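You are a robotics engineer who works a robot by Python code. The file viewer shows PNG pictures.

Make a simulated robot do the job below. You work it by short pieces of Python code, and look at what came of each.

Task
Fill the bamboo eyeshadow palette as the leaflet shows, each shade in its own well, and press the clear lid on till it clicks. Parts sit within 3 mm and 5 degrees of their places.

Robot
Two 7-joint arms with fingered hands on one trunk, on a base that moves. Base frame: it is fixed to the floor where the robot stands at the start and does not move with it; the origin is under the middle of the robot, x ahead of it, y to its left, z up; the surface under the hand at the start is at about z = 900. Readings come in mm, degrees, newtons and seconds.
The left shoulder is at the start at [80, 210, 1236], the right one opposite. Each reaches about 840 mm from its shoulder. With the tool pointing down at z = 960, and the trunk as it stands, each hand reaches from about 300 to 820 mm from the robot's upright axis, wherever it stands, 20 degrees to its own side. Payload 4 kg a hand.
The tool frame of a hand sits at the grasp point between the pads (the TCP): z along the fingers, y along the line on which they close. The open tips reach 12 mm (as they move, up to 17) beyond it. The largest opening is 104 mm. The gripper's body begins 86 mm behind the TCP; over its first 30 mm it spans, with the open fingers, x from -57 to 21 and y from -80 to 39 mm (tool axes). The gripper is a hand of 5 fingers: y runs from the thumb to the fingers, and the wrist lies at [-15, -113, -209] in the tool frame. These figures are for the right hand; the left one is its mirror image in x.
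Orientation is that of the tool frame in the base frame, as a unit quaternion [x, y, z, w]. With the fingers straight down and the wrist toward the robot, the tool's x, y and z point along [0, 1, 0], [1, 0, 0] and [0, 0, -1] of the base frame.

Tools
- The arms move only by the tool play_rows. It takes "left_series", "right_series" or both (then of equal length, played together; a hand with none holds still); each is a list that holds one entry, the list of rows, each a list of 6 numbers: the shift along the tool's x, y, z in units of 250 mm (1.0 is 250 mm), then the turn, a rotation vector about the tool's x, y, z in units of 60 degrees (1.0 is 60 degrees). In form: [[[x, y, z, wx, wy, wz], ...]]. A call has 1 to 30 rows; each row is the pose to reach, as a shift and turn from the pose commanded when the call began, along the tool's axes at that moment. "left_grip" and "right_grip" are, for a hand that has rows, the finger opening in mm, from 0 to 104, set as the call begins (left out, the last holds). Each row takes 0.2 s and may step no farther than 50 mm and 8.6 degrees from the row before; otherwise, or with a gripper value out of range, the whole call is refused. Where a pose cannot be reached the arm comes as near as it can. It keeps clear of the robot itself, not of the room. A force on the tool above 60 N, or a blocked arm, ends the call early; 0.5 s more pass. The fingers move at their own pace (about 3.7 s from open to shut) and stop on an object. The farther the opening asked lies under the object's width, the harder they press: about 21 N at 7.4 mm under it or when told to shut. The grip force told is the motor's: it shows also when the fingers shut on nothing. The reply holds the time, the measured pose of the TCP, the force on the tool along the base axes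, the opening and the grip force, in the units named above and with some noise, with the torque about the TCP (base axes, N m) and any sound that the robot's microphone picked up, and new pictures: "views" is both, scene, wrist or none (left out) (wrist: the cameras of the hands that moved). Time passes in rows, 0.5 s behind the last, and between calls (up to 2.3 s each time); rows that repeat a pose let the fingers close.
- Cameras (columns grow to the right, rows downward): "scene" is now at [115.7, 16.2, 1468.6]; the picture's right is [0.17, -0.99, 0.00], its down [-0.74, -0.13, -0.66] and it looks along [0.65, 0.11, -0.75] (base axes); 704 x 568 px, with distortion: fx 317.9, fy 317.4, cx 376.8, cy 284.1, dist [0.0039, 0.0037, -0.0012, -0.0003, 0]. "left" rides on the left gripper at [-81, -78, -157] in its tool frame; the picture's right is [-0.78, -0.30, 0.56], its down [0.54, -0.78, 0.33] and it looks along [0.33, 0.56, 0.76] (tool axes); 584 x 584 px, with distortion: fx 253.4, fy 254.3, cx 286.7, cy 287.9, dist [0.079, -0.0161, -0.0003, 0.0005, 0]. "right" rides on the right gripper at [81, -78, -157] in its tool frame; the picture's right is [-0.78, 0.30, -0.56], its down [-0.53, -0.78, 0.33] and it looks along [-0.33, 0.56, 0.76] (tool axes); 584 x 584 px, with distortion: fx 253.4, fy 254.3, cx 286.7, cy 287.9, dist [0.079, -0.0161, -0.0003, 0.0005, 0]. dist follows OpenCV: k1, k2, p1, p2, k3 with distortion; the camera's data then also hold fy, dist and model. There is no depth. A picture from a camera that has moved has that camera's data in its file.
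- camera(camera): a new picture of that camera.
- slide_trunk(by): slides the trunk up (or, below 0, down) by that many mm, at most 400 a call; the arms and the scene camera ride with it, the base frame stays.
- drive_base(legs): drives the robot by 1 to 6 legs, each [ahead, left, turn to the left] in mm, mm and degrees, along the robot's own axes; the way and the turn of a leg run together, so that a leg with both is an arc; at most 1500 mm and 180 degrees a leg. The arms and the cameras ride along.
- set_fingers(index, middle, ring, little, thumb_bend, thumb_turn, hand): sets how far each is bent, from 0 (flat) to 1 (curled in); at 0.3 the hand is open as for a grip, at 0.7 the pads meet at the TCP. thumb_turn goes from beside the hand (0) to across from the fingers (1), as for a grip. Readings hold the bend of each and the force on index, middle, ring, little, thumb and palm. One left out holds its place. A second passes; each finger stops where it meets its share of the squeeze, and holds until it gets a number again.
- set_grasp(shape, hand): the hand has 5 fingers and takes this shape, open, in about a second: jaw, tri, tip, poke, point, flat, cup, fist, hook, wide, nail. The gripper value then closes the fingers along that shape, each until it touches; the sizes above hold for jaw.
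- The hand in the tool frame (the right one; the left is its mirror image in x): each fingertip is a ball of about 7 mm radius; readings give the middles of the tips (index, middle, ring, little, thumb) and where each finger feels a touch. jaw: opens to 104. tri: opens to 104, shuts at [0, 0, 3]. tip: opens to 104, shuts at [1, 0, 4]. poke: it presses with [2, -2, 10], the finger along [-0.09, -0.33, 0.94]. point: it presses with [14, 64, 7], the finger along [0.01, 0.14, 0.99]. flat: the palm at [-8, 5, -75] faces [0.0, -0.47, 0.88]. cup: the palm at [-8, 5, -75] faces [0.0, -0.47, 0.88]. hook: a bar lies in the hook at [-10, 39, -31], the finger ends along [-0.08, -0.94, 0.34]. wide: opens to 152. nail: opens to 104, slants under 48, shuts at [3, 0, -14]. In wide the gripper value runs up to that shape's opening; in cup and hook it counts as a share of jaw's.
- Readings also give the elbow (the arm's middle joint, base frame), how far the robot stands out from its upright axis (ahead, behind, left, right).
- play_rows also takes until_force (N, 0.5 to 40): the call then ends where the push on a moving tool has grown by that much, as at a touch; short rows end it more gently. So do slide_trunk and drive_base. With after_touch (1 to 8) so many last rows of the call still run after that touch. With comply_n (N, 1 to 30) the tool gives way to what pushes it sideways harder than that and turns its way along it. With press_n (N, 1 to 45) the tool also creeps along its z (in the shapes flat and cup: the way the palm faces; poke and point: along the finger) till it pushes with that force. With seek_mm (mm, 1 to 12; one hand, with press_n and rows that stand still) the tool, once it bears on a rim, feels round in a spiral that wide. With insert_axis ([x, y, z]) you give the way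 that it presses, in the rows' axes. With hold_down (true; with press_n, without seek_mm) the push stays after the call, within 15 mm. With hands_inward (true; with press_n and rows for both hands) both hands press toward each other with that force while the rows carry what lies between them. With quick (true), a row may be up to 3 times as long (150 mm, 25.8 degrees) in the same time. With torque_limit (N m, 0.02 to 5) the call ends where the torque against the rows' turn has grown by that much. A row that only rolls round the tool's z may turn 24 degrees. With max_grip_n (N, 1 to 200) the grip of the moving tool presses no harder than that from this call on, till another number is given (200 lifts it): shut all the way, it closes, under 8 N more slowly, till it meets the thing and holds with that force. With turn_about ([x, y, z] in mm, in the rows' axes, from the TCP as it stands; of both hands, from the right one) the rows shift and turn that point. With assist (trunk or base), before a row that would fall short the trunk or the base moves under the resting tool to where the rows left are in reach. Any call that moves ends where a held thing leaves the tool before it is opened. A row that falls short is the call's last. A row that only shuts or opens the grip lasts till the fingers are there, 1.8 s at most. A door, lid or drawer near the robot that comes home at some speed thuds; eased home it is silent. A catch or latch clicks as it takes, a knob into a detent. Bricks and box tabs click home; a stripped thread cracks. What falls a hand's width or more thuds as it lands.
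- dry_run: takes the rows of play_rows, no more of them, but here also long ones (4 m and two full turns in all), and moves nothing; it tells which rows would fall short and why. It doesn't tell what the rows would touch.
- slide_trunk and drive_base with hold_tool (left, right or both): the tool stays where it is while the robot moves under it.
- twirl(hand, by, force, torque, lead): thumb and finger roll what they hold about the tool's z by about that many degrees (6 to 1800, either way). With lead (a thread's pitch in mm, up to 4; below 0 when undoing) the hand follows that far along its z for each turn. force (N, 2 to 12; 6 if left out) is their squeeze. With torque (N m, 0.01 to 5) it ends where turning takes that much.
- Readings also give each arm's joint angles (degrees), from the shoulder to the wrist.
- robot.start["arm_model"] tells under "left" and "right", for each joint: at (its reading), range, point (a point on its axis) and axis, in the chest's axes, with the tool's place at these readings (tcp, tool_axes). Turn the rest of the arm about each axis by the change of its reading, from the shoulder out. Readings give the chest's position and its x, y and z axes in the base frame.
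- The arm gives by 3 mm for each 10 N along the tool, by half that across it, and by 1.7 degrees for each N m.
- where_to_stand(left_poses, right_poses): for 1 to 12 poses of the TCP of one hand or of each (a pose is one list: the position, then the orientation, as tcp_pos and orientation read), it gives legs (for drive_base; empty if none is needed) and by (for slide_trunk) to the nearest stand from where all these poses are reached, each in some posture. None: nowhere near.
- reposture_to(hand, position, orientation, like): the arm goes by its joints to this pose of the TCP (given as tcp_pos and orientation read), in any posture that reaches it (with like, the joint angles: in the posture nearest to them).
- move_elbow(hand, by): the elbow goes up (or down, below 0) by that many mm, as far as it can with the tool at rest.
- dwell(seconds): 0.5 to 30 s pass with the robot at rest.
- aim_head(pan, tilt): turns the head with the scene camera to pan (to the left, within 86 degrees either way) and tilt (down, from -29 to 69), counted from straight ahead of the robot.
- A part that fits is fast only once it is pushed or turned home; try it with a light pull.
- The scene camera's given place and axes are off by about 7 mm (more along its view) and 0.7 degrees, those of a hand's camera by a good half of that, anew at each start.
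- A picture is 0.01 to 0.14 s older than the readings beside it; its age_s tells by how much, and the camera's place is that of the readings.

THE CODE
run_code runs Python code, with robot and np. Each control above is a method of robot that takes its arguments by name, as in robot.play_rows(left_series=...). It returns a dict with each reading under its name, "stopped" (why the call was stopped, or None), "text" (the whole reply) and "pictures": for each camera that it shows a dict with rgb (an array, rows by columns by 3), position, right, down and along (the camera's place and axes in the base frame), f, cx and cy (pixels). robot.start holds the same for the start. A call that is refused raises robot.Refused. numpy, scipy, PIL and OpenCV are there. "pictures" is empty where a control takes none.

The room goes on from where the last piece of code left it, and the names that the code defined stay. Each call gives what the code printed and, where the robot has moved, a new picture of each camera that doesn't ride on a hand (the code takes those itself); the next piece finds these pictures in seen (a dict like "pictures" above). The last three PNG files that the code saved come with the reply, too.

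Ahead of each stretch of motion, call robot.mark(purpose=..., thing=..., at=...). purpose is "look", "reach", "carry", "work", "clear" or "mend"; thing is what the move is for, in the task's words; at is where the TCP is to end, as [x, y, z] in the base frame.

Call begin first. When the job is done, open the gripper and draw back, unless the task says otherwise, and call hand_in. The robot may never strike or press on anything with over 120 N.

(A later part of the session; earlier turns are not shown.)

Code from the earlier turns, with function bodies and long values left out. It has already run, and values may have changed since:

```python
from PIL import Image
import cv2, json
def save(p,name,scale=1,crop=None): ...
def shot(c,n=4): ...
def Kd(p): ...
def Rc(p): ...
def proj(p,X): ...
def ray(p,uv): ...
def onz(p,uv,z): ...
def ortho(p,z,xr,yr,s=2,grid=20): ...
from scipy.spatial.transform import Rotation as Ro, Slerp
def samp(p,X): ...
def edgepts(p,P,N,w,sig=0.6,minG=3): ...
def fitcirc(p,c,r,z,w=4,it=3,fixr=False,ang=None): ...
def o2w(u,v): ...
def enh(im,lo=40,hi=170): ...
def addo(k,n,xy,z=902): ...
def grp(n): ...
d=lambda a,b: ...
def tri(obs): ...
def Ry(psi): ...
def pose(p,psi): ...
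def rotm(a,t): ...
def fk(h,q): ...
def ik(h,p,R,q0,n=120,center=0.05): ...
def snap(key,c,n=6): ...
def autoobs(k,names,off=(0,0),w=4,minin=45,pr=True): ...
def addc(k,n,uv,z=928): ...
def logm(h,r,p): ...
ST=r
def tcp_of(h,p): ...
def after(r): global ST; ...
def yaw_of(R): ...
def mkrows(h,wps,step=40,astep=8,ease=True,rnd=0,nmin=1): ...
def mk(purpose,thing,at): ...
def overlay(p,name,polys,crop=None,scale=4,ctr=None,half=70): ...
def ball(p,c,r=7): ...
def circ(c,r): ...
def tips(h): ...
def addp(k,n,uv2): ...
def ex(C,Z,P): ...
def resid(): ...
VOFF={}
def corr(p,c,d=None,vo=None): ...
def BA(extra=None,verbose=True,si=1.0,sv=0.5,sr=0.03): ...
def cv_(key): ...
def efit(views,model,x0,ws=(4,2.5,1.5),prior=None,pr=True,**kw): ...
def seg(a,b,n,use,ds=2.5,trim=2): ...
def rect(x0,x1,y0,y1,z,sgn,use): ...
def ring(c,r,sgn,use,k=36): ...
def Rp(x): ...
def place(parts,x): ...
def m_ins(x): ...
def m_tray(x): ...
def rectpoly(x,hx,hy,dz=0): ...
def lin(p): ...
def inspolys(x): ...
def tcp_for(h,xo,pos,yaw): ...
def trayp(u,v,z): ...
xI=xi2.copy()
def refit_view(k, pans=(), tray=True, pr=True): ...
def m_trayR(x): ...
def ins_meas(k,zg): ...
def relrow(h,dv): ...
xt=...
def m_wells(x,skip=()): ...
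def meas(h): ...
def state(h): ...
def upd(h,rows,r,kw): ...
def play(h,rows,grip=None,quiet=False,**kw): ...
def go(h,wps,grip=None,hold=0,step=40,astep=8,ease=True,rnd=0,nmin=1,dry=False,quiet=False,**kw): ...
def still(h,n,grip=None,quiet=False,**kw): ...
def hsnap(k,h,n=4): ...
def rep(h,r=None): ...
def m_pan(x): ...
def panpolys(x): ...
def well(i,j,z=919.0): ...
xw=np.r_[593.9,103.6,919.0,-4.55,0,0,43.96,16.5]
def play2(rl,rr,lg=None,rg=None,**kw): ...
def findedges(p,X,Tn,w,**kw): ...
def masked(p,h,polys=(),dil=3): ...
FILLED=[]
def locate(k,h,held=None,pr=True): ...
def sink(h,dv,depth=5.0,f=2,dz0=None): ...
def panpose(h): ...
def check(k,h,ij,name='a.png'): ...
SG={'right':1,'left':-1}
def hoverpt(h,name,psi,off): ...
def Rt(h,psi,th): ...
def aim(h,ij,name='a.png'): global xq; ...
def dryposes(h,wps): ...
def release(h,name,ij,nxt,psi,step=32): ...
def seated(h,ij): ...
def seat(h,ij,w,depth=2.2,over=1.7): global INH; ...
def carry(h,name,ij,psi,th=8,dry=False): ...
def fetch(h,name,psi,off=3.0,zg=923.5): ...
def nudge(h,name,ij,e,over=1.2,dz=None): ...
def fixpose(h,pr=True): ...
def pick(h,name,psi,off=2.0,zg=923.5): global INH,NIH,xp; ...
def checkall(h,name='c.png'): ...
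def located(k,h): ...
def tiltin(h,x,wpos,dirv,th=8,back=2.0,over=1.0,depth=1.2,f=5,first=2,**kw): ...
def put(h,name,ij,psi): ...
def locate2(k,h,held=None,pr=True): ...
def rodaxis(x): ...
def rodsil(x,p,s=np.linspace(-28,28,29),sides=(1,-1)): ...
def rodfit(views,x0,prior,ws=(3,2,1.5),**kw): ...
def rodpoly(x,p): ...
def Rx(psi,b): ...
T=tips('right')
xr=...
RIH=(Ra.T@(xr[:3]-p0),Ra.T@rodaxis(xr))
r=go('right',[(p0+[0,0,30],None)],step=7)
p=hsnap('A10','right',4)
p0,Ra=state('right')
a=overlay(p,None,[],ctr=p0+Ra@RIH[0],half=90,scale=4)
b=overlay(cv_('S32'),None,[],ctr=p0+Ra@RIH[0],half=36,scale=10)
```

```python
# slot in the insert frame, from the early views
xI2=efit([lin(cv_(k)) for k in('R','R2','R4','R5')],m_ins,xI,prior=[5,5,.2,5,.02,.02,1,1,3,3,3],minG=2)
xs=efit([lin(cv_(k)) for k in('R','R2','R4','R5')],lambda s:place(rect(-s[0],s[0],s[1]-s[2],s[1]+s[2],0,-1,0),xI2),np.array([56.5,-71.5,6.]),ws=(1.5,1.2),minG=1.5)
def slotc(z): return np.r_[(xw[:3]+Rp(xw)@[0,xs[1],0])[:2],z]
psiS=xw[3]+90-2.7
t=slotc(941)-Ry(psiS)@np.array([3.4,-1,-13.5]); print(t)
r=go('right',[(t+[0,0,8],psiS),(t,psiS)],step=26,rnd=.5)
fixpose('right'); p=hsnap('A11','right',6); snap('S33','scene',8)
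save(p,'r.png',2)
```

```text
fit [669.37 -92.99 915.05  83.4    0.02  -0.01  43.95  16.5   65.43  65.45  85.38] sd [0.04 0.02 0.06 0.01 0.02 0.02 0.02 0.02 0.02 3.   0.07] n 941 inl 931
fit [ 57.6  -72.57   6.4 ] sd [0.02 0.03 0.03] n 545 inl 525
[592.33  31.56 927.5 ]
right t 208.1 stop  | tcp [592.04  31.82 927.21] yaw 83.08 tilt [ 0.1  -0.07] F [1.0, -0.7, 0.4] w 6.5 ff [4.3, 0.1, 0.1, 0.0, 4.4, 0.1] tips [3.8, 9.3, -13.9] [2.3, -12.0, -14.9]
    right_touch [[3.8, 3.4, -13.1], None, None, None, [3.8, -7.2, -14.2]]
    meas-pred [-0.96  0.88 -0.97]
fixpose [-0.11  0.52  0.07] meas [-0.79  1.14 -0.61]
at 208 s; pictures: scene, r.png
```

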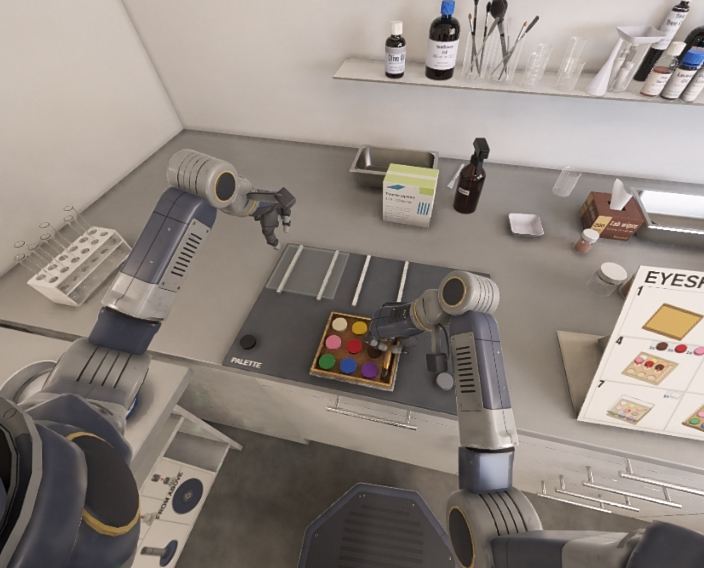

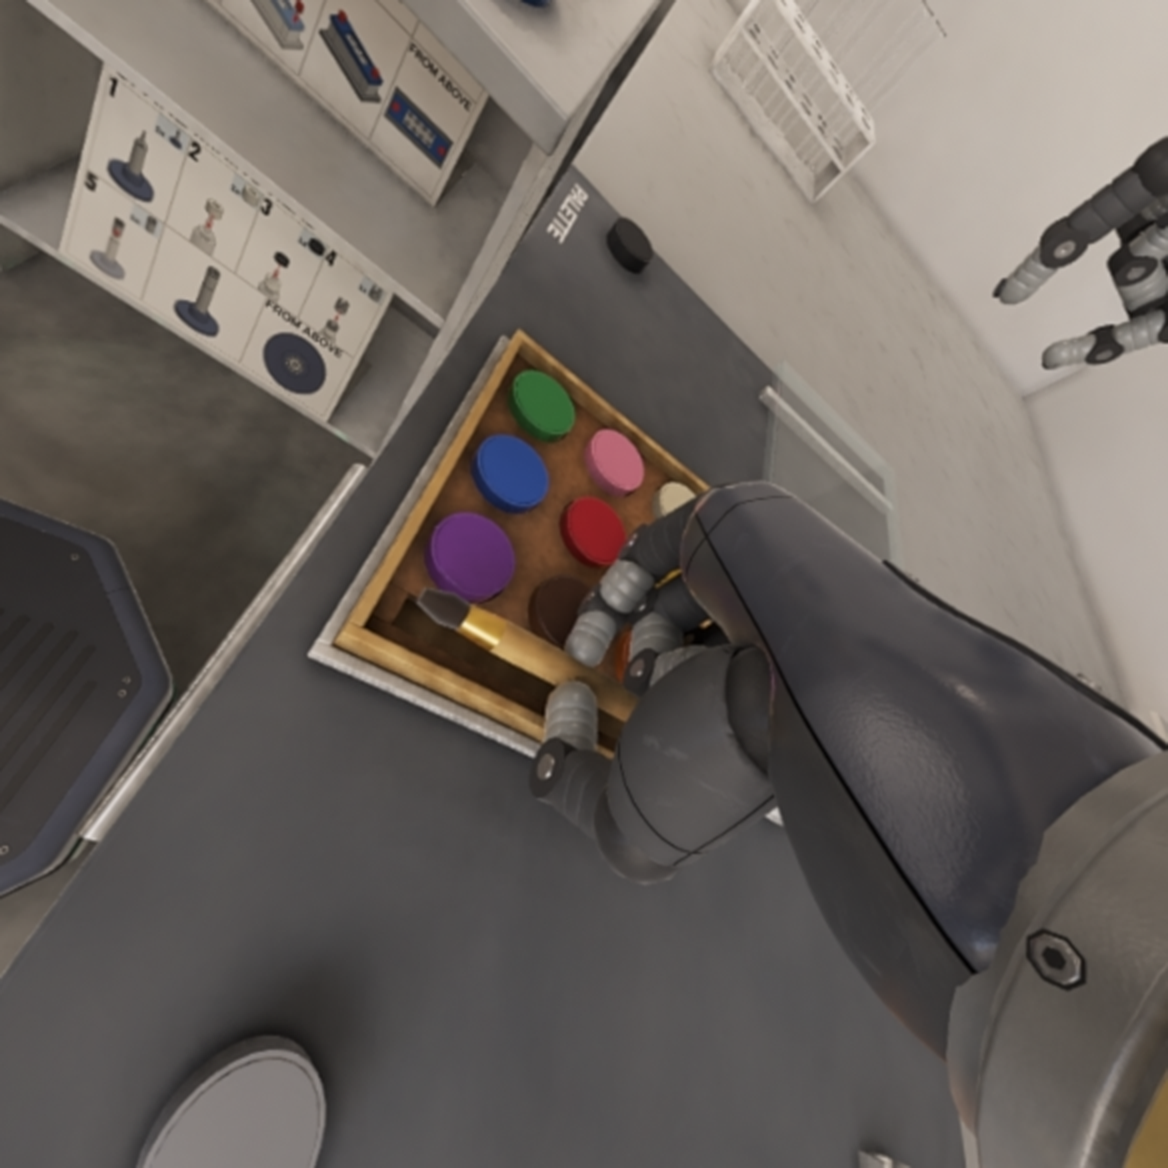

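```python
def slotpoly(z): return np.array([[57.6,xs[1]+6.4,0],[57.6,xs[1]-6.4,0],[-57.6,xs[1]-6.4,0],[-57.6,xs[1]+6.4,0]])@Rp(xw).T+np.r_[xw[:2],z]
def locscene(k):
    p=cv_(k); c=xw[:3].copy(); base=[np.concatenate(a) for a in zip(*([m_tray(xt)]+[ring(well(*ij,z=924.6),16,1,-1,24) for ij in FILLED]))]
    x=efit([lin(p)],lambda x:(base[0]+np.r_[x,0],base[1],base[2],base[3]),np.zeros(2),ws=(1.5,1.2),minG=1); q=dict(p); q['position']=p['position']-np.r_[x,0]; return q
s=locscene('S33'); p0,Ra=state('right'); zr=p0[2]+13.5
def orthop(v,z,xr_,yr_,sc,polys,lo=0,hi=200):
    im=enh(ortho(v,z,xr_,yr_,sc,10),lo,hi)
    for X in polys: cv2.polylines(im,[np.round(np.c_[(yr_[1]-X[:,1])*sc,(xr_[1]-X[:,0])*sc]*16).astype(np.int32)],True,(0,255,0),1,cv2.LINE_AA,4)
    return im
Image.fromarray(np.hstack([orthop(v,z,(515,665),(0,60),7,[slotpoly(z)]) for v,z in((p,919),(p,zr),(s,zr))])).save('a.png'); print(zr)
```

```text
fit [-0.56  1.27] sd [0.08 0.08] n 231 inl 210
940.6404439160541
at 208 s; pictures: a.png
```

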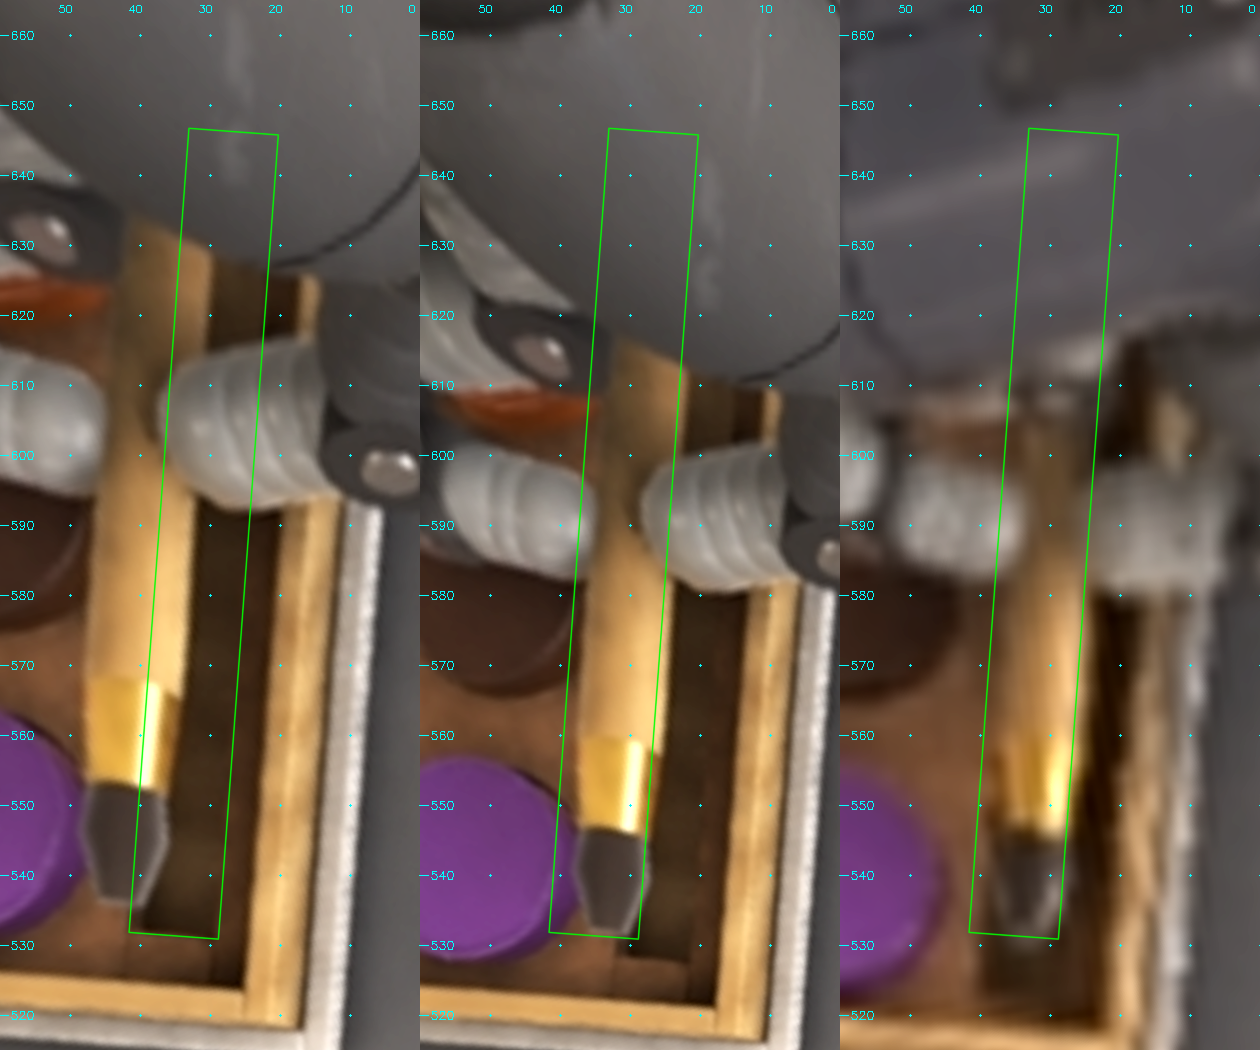

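```python
p0,Ra=state('right'); R2_=Ro.from_euler('z',-0.8,degrees=True).as_matrix()@Ra
r=go('right',[(p0+[1.2,1.0,-2],R2_),(p0+[1.2,1.0,-10],R2_)],step=2,ease=False,until_force=1.8)
fixpose('right'); p=hsnap('A12','right',4); p0,Ra=state('right'); zr=p0[2]+13.5
Image.fromarray(orthop(p,zr,(515,665),(0,60),6,[slotpoly(zr)])).save('a.png'); print(zr)
```

```text
right t 210.1 stop stopped in row 6 (right hand): the force on the tool changed by as muc | tcp [593.24  32.4  919.44] yaw 82.54 tilt [ 0.08 -0.13] F [0.1, -0.1, 0.2] w 6.5 ff [4.3, 0.0, 0.0, 0.0, 4.5, 0.1] tips [3.8, 9.3, -13.9] [2.3, -12.0, -14.9]
    right_touch [[2.7, 4.4, -12.5], None, None, None, [2.3, -7.4, -14.5]]
    meas-pred [-0.38  0.33 -0.01]
fixpose [-0.06  0.93  0.45] meas [-0.32  1.17  0.44]
932.489215393903
at 210 s; pictures: scene, a.png
```

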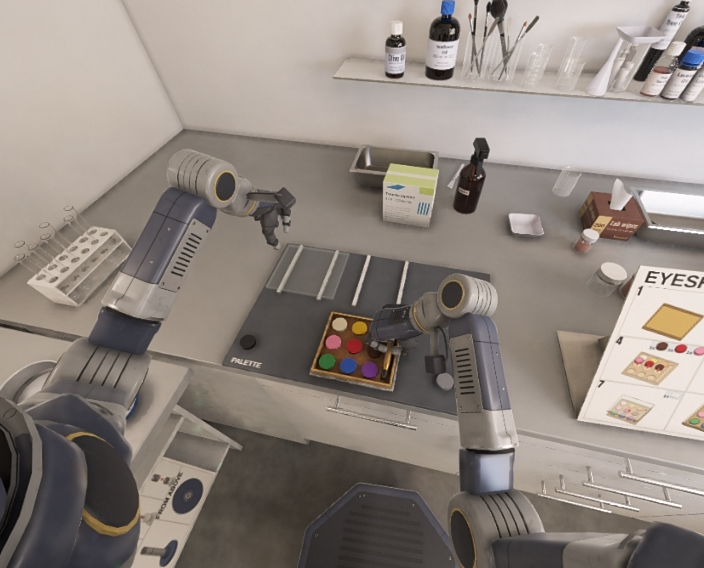

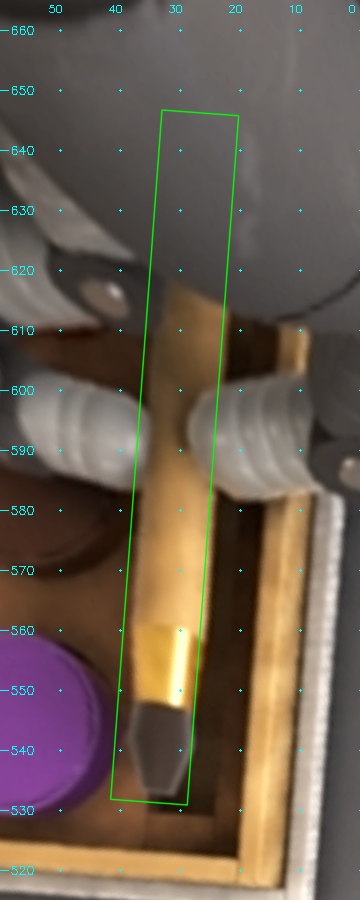

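```python
mk("clear","applicator",p0+[0,0,30])
a_=relrow('right',[0,1.1,0])
r=play('right',[a_]*4+[relrow('right',[0,1,8]),relrow('right',[0,-3,22]),relrow('right',[0,-12,32])],grip=18)
fixpose('right'); p=hsnap('A13','right',6); snap('S34','scene',6); s=locscene('S34')
Image.fromarray(np.hstack([orthop(v,920.5,(515,665),(0,60),6,[slotpoly(919)]) for v in (p,s)])).save('a.png')
overlay(p,'b.png',[],ctr=xw[:3],half=110,scale=4);
```

```text
right t 212.0 stop  | tcp [593.18  19.9  950.66] yaw 82.60 tilt [ 0.12 -0.06] F [-0.2, 0.8, -0.1] w 18.9 ff [0.0, 0.0, 0.1, 0.1, 0.1, 0.0] tips [3.0, 17.0, -14.3] [2.0, -17.2, -15.2]
    meas-pred [-0.39  1.46 -1.08]
fixpose [ 0.06  0.65 -0.05] meas [-0.21  1.68 -0.81]
fit [-0.62  1.13] sd [0.08 0.07] n 247 inl 225
at 212 s; pictures: scene, a.png, b.png
```

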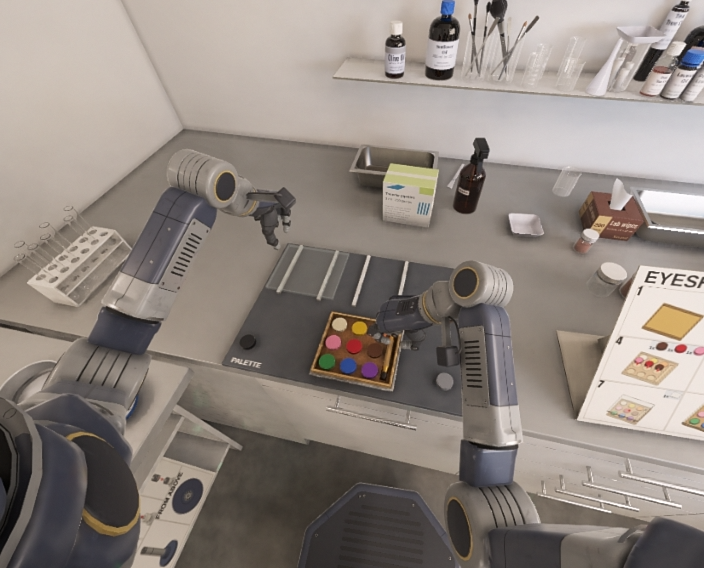

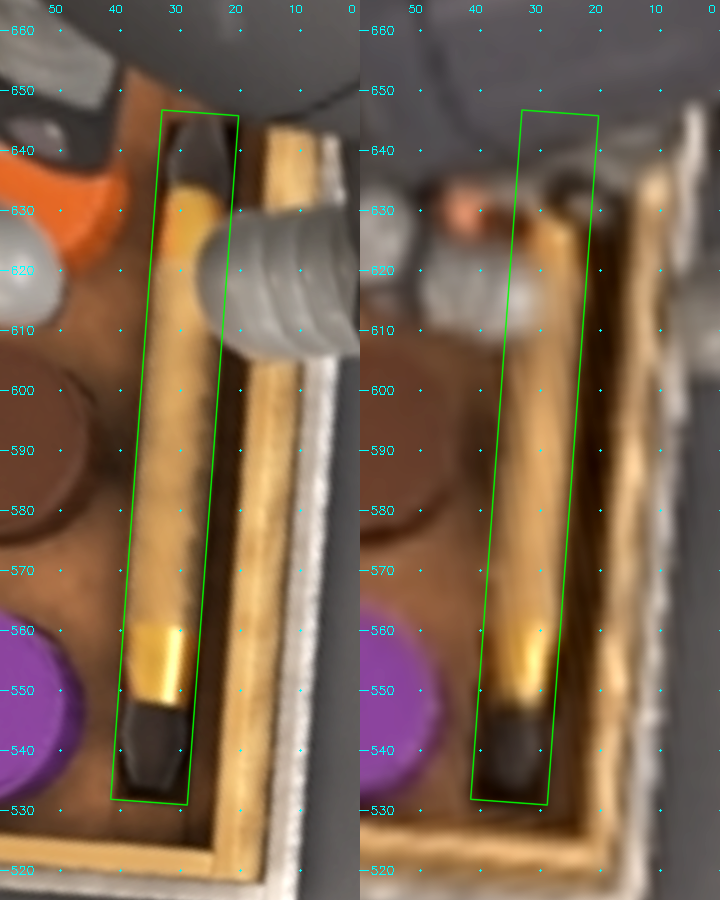

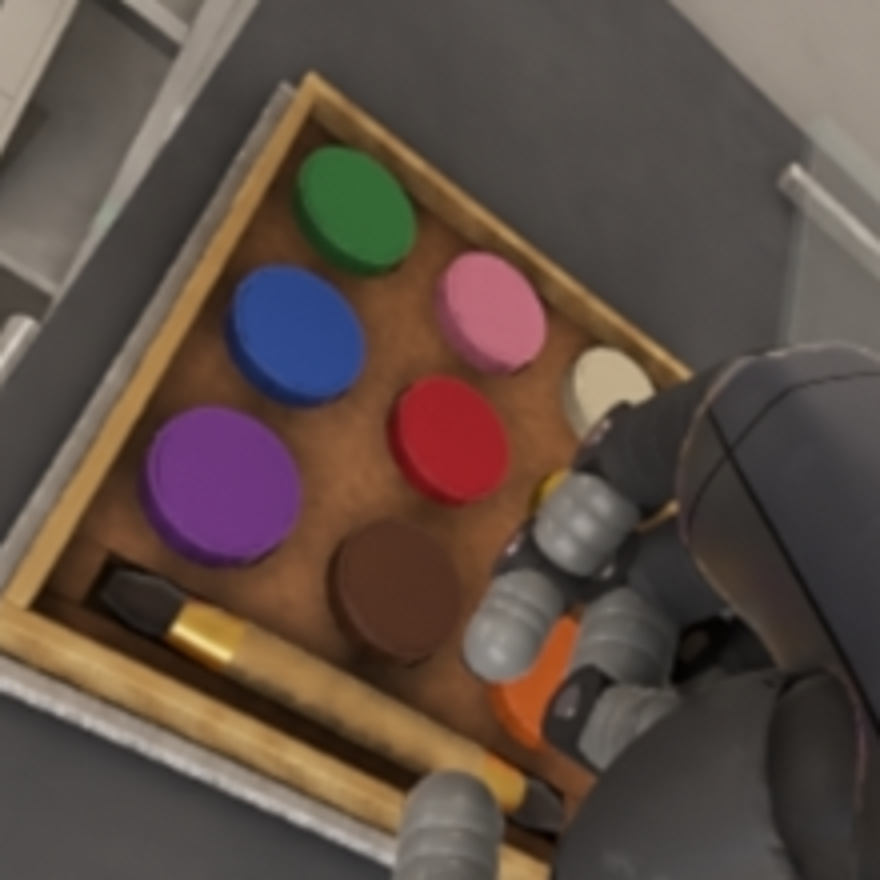

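```python
v13=located('R13','right')
q=dict(cv_('R7')); q['rgb']=enh(q['rgb'],50,170); save(q,'a.png',5,(0,0,300,220))
q=dict(v13); q['rgb']=enh(q['rgb'],50,170); save(q,'b.png',5,(0,40,220,310))
Image.fromarray(enh(ortho(cv_('L31'),921,(690,880),(150,350),5,10),50,170)).save('c.png')
```

```text
at 212 s; pictures: a.png, b.png, c.png
```

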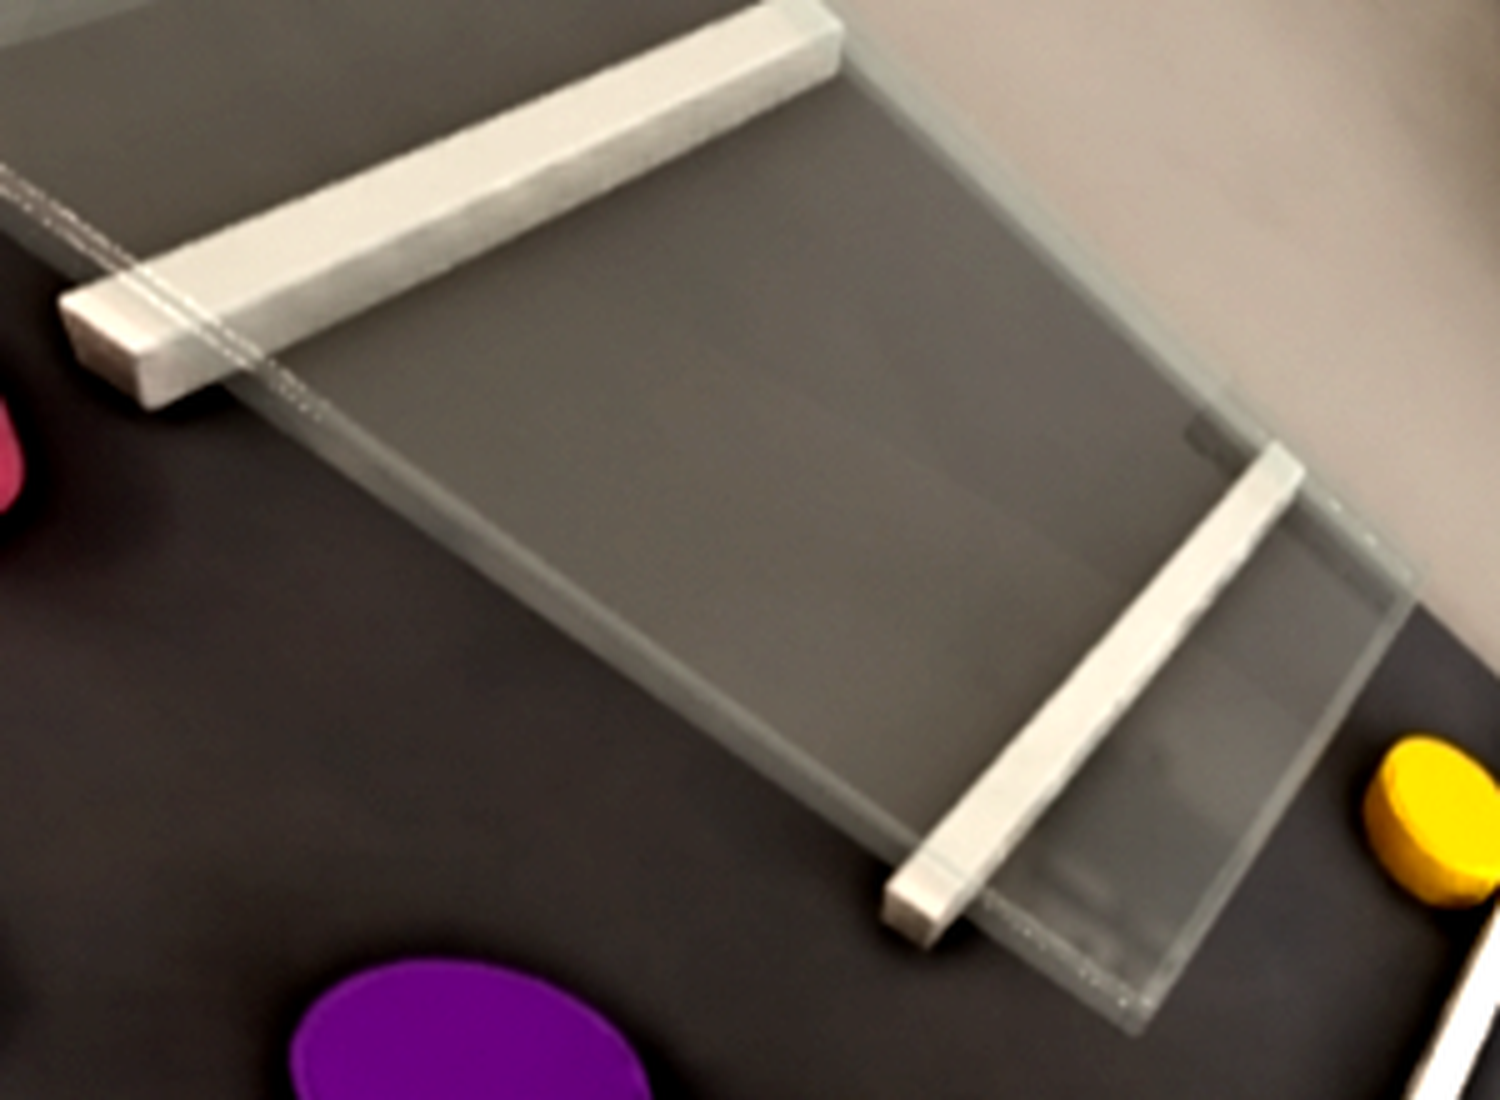

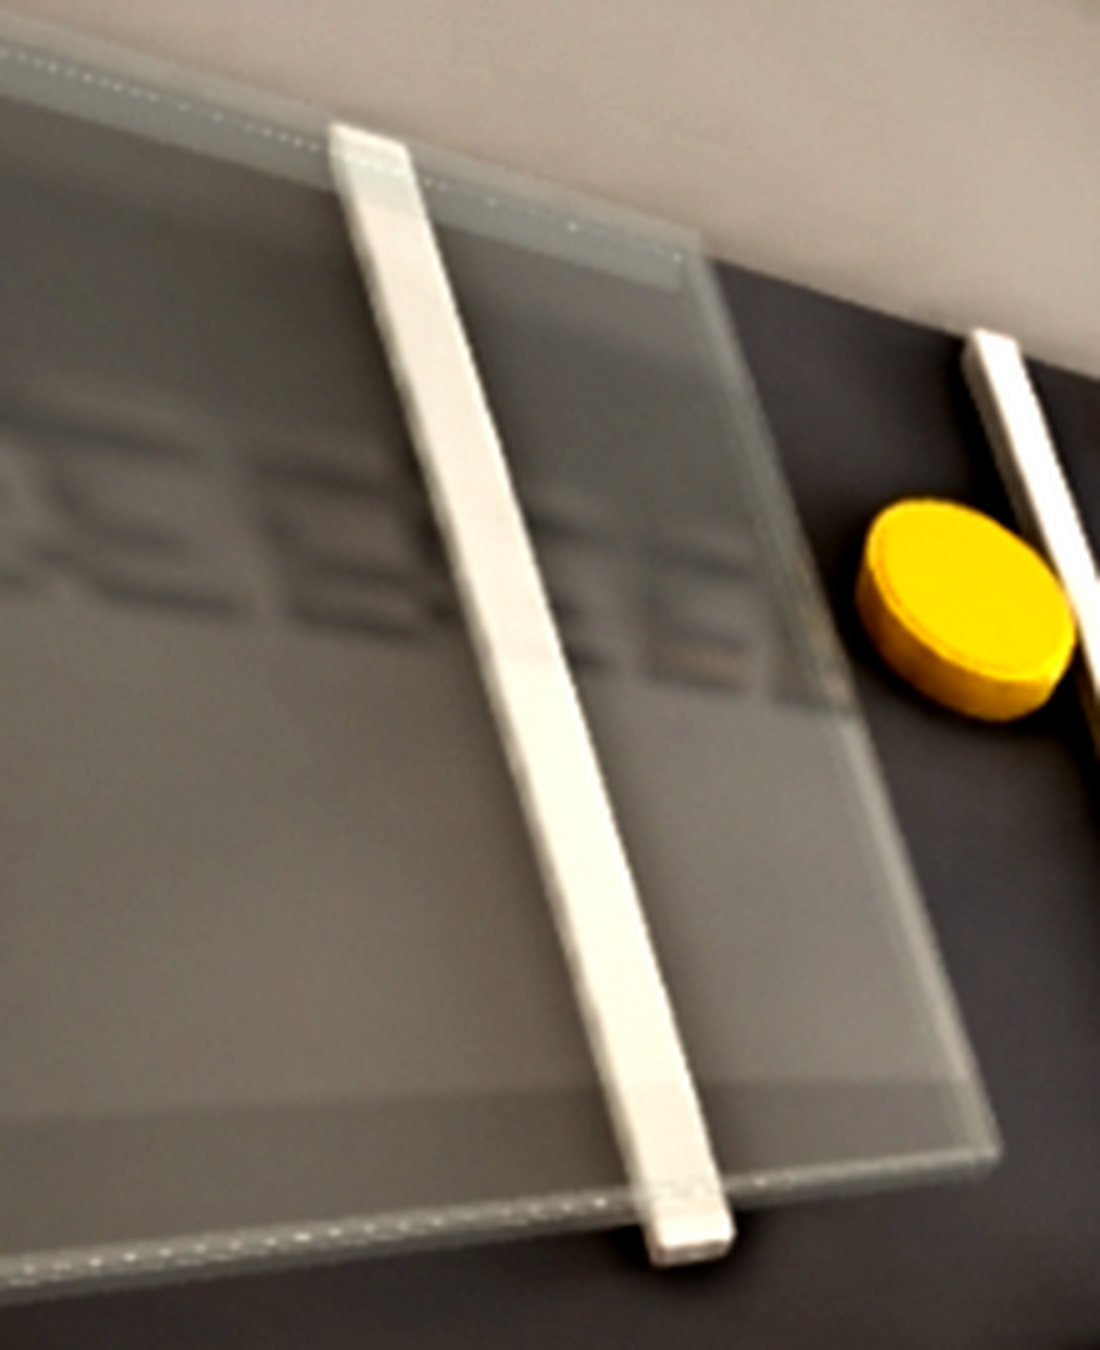

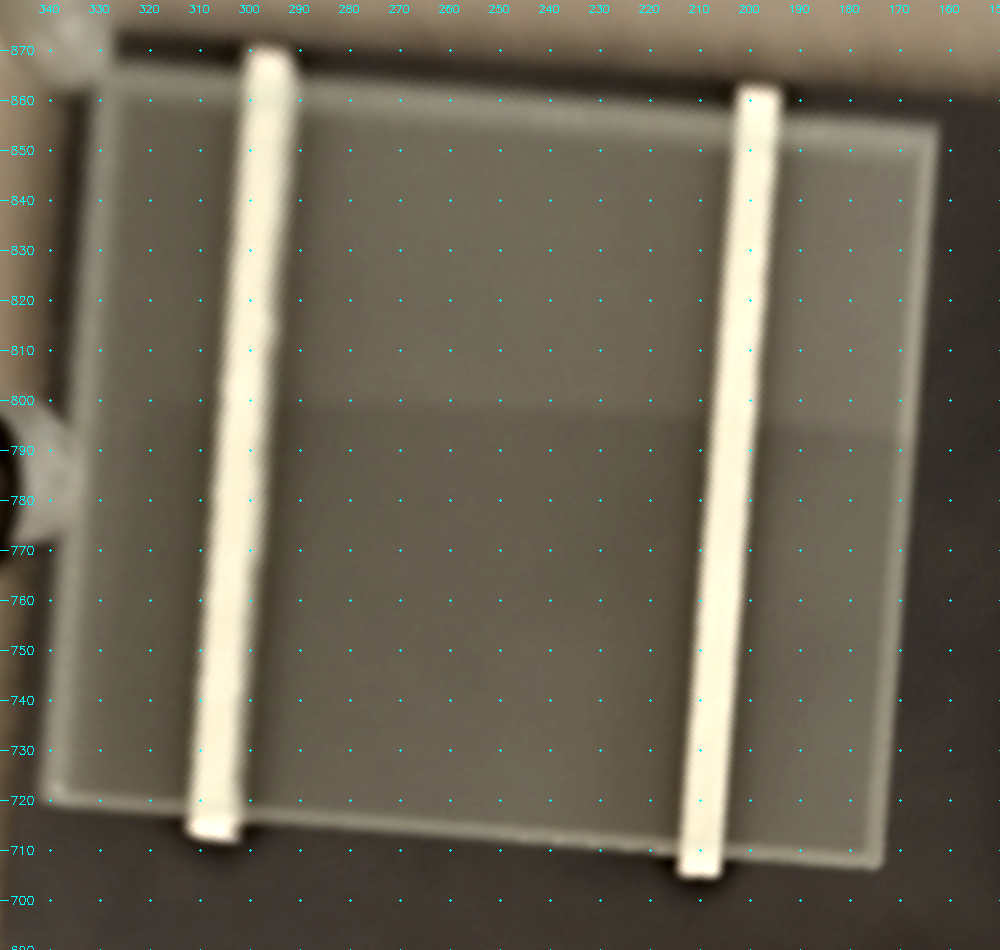

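```python
# lid: x=[x,y,zbottom,yaw,rx,ry,hx,hy,h]
def m_lid(x): return place(rect(-x[6],x[6],-x[7],x[7],x[8],1,-1)+rect(-x[6],x[6],-x[7],x[7],0,1,1),x)
def lidpolys(x): return [rectpoly(x,x[6],x[7],0),rectpoly(x,x[6],x[7],x[8])]
VOFF['L31']=np.zeros(6)
x0=np.r_[786.5,252,918.4,-4.3,0,0,73,83,6]
xl=efit([masked(cv_('L31'),'left')],m_lid,x0,ws=(2,1.5,1.2),prior=[5,5,.01,3,.01,.01,3,3,.01],minG=.7)
vs=[masked(cv_(k),'right') for k in('R','R7','R10','R5','R4')]+[masked(v13,'right'),masked(cv_('L21'),'left'),masked(cv_('L2'),'left')]
xl=efit(vs,m_lid,xl,ws=(2,1.5,1.2),prior=[5,5,1,3,.01,.01,3,3,3],minG=.7)
q=dict(v13); q['rgb']=enh(q['rgb'],50,170); overlay(q,'a.png',lidpolys(xl),crop=(0,40,220,310),scale=4)
mk("reach","clear lid",[xl[0],xl[1],908])
r=robot.set_grasp(shape='wide',hand='left'); after(r); rep('left'); print(r['left_fingertips'],r['left_bend'])
p=hsnap('W1','right',4); save(p,'b.png',4,(420,20,584,240))
p=snap('W2','scene',4); save(p,'c.png',6,(190,160,330,280))
```

```text
fit [785.92 251.67 918.4   -4.41   0.    -0.    73.26  83.36   6.  ] sd [0.05 0.05 0.01 0.04 0.01 0.01 0.05 0.05 0.01] n 147 inl 142
fit [784.32 250.97 919.04  -4.48  -0.    -0.01  72.84  83.35   7.99] sd [0.07 0.04 0.06 0.03 0.01 0.01 0.07 0.05 0.1 ] n 675 inl 514
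left t 212.9 stop  | tcp [ 765.06  285.13 1049.82] yaw -4.35 tilt [-0.16  0.22] F [0.3, -0.8, 1.1] w 146.7 ff [0.0, 0.1, 0.1, 0.1, 0.0, 0.0] tips [-5.5, 80.0, -13.4] [2.1, -82.8, -12.1]
[[-5.5, 80.0, -13.4], [12.3, 81.2, -12.6], [28.0, 72.8, -11.1], [47.5, 70.0, -29.3], [2.1, -82.8, -12.1]] [0.16, 0.17, 0.21, 0.11, 0.0, 1.0]
at 213 s; pictures: scene, a.png, b.png, c.png
```

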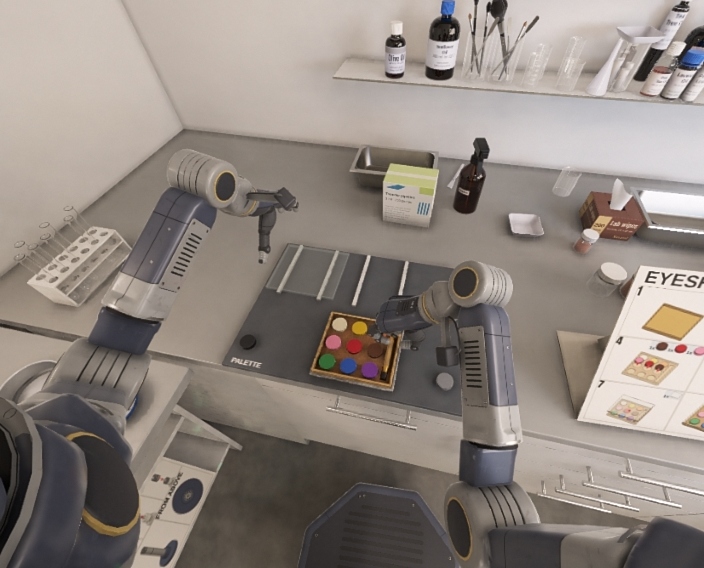

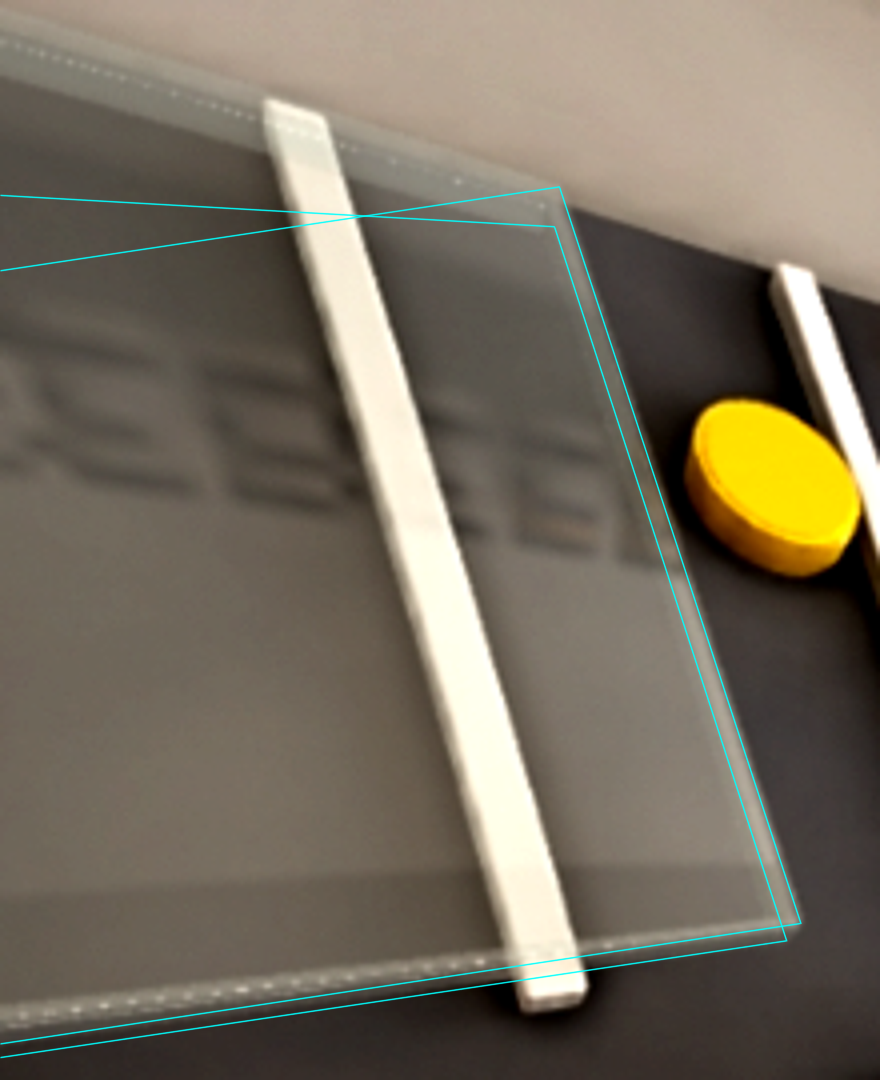

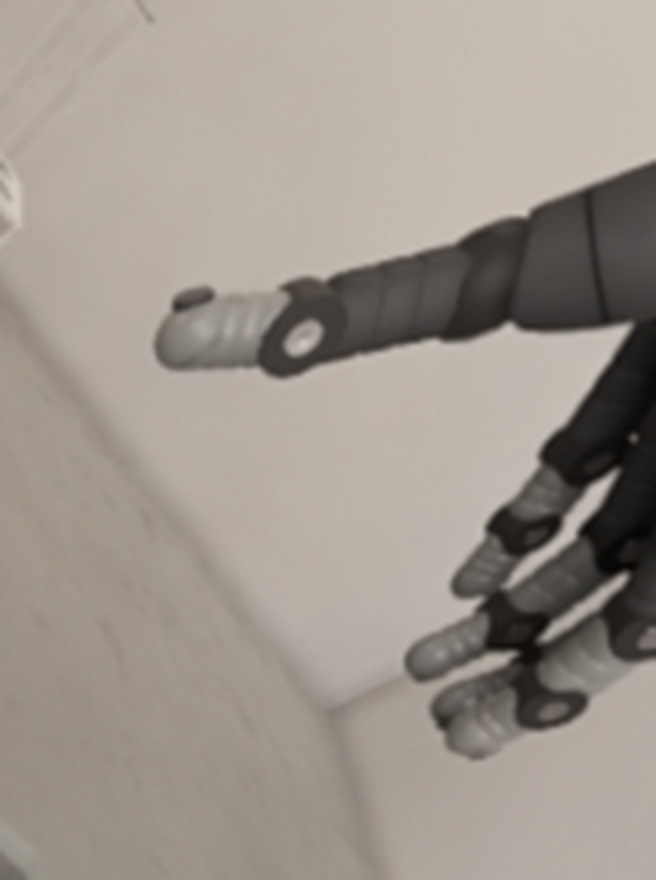

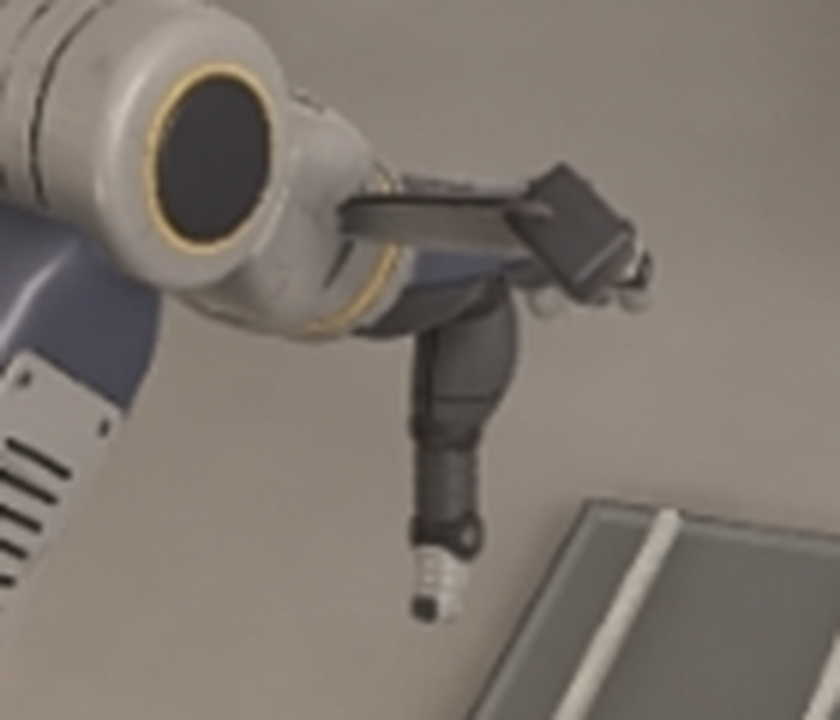

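```python
pL,RL=state('left'); p=cv_('W1')
def on_tool_x(uv,xt_):
    v=RL.T@ray(p,np.array(uv)/4+[420,20]-.4)[0]; o=RL.T@(p['position']-pL); return o+v*(xt_-o[0])/v[0]
for n,a,b,xx in(('thumb',(185,338),(305,328),2),('index',(472,732),(545,690),-5.5),('ring',(425,662),(505,622),28)):
    A=on_tool_x(a,xx); B=on_tool_x(b,xx); print(n,A,B,'splay %.0f deg'%np.degrees(np.arctan2(abs(A[1])-abs(B[1]),A[2]-B[2])))
def Rroll(h,psi,a):  # body leans outward by a
    return Ry(psi)@Ro.from_euler('y',a*SG[h],degrees=True).as_matrix()
for h in('left','right'):
    R=Rroll(h,-4.4,20); print(h,R[:,2])
    for c in (np.r_[xl[:2],923],np.r_[xt[:2],926],np.r_[xt[:2],950]):
        t=c+Rp(xt)@np.array([0,-SG[h]*90,0]); ch=np.array(ST['chest position'])
        q,e_,mg,el=ik(h,t-ch,R,ST[h+'_joint angles']); print('  ',t,q.round(0),round(e_,1),round(mg),(el+ch).round(0),'cam',(t+R@[81*SG[h],-78,-157]).round(0))
```

```text
thumb [  2.   -78.93 -10.48] [  2.   -60.61 -28.08] splay 46 deg
index [ -5.5   80.46 -11.59] [ -5.5   76.83 -28.22] splay 12 deg
ring [28.   75.01 -8.32] [ 28.    74.81 -26.78] splay 1 deg
left [-0.03 -0.34 -0.94]
   [791.17 340.71 923.  ] [ 49.  48. -48.  53.  64. -61. -18.] 0.0 51 [ 389.  381. 1096.] cam [ 712.  324. 1098.]
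   [600.69 182.49 926.  ] [ 63.  -4. -45. 111.  27. -79. -15.] 0.0 36 [ 230.  185. 1006.] cam [ 521.  166. 1101.]
   [600.69 182.49 950.  ] [ 64.  -1. -48. 114.  28. -82. -10.] 0.0 33 [ 238.  200. 1005.] cam [ 521.  166. 1125.]
right [ 0.03  0.34 -0.94]
   [777.48 161.23 923.  ] [-55.  51.  47.  48. -36. -47.  34.] 0.0 46 [ 375.  -18. 1105.] cam [ 701.  190. 1098.]
   [587.01   3.01 926.  ] [-61.  -2.  28. 110.  -9. -68.  46.] 0.0 37 [ 237. -231. 1005.] cam [ 511.   31. 1101.]
   [587.01   3.01 950.  ] [-62.   0.  29. 113.  -9. -73.  44.] 0.0 34 [ 243. -219. 1004.] cam [ 511.   31. 1125.]
at 213 s; pictures: none, as the robot has not moved
```

```python
xl[:2]=[785.0,251.3]; xl[2]=918.7; xl[3]=-4.45; xl[4:6]=0; xl[6:]=[72.9,83.2,8]
RH={h:Rroll(h,-4.45,20) for h in SG}
def side_tcp(h,x,gap,dz=0):
    b=x[:3]+Rp(x)@np.array([0,-SG[h]*(x[7]+7.2+gap),4+dz]); return b-RH[h]@np.array([0,-0.6,2.9])
mk("reach","clear lid",side_tcp('right',xl,0))
r=robot.set_grasp(shape='tip',hand='left'); r=robot.set_grasp(shape='tip',hand='right'); after(r)
rr=mkrows('right',[(state('right')[0]+[25,15,18],70),(side_tcp('right',xl,7,42),RH['right']),(side_tcp('right',xl,7,22),RH['right'])],step=30,rnd=.7)
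rl=mkrows('left',[(side_tcp('left',xl,7,22),RH['left'])],nmin=len(rr)-2)
print(robot.dry_run(left_series=[rl],right_series=[rr])['text'])
```

```text
Traceback (most recent call last):
  File "code86", line 10, in <module>
    print(robot.dry_run(left_series=[rl],right_series=[rr])['text'])
          ~~~~~~~~~~~~~^^^^^^^^^^^^^^^^^^^^^^^^^^^^^^^^^^^^
Refused: give rows for one hand, or as many for the one as for the other
at 216 s; pictures: scene
```

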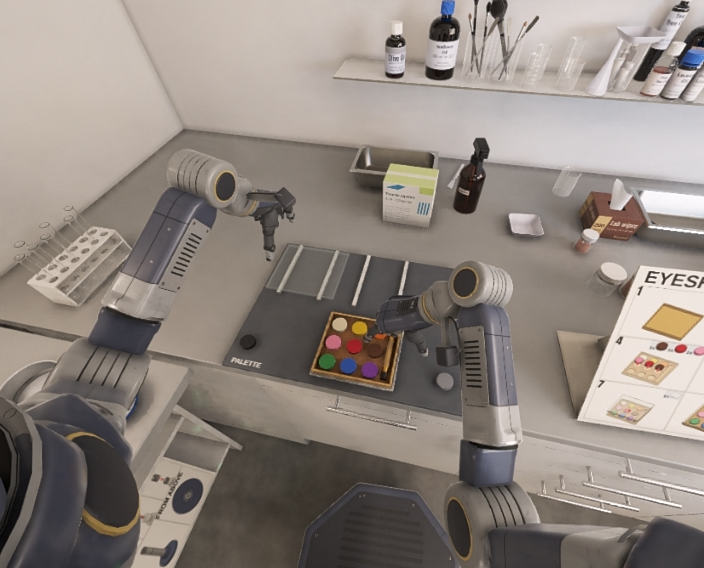

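```python
rl=rl+[rl[-1]]*(len(rr)-len(rl))
tx=robot.dry_run(left_series=[rl],right_series=[rr])['text']; print(tx)
if tx.startswith('every row'):
    r=play2(rl,rr,lg=90,rg=90,max_grip_n=200)
    print(r['left_elbow'],r['right_elbow'])
    save(hsnap('B1','left',6),'l.png',2); save(hsnap('B2','right',6),'r.png',2)
```

```text
every row is in reach
left fingertips at the last pose, as now bent (base frame): [[853.0, 342.0, 947.0], [793.0, 373.0, 990.0], [790.0, 391.0, 992.0], [790.0, 404.0, 994.0], [734.0, 353.0, 947.0]]
right fingertips at the last pose, as now bent (base frame): [[836.0, 150.0, 945.0], [772.0, 130.0, 988.0], [768.0, 112.0, 991.0], [766.0, 99.0, 993.0], [720.0, 160.0, 945.0]]
left t 221.4 stop  | tcp [793.54 348.84 948.14] yaw -4.38 tilt [ -1.59 -19.6 ] F [-0.1, 0.3, 0.5] w 91.9 ff [0.1, 0.0, 0.1, 0.0, 0.1, 0.0] tips [-0.4, 52.0, 3.8] [-0.1, -52.8, 2.9]
    meas-pred [ 1.03 -1.7   2.38]
right t 221.4 stop  | tcp [777.79 153.63 947.37] yaw -4.62 tilt [ 1.61 19.32] F [0.1, 0.3, -0.1] w 93.6 ff [0.0, 0.1, 0.0, 0.0, 0.0, 0.0] tips [0.2, 52.1, 3.9] [-0.2, -53.3, 3.0]
    meas-pred [-0.58  1.56 -0.18]
[392.4, 382.2, 1103.1] [372.7, -22.2, 1102.8]
at 221 s; pictures: scene, l.png, r.png
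```

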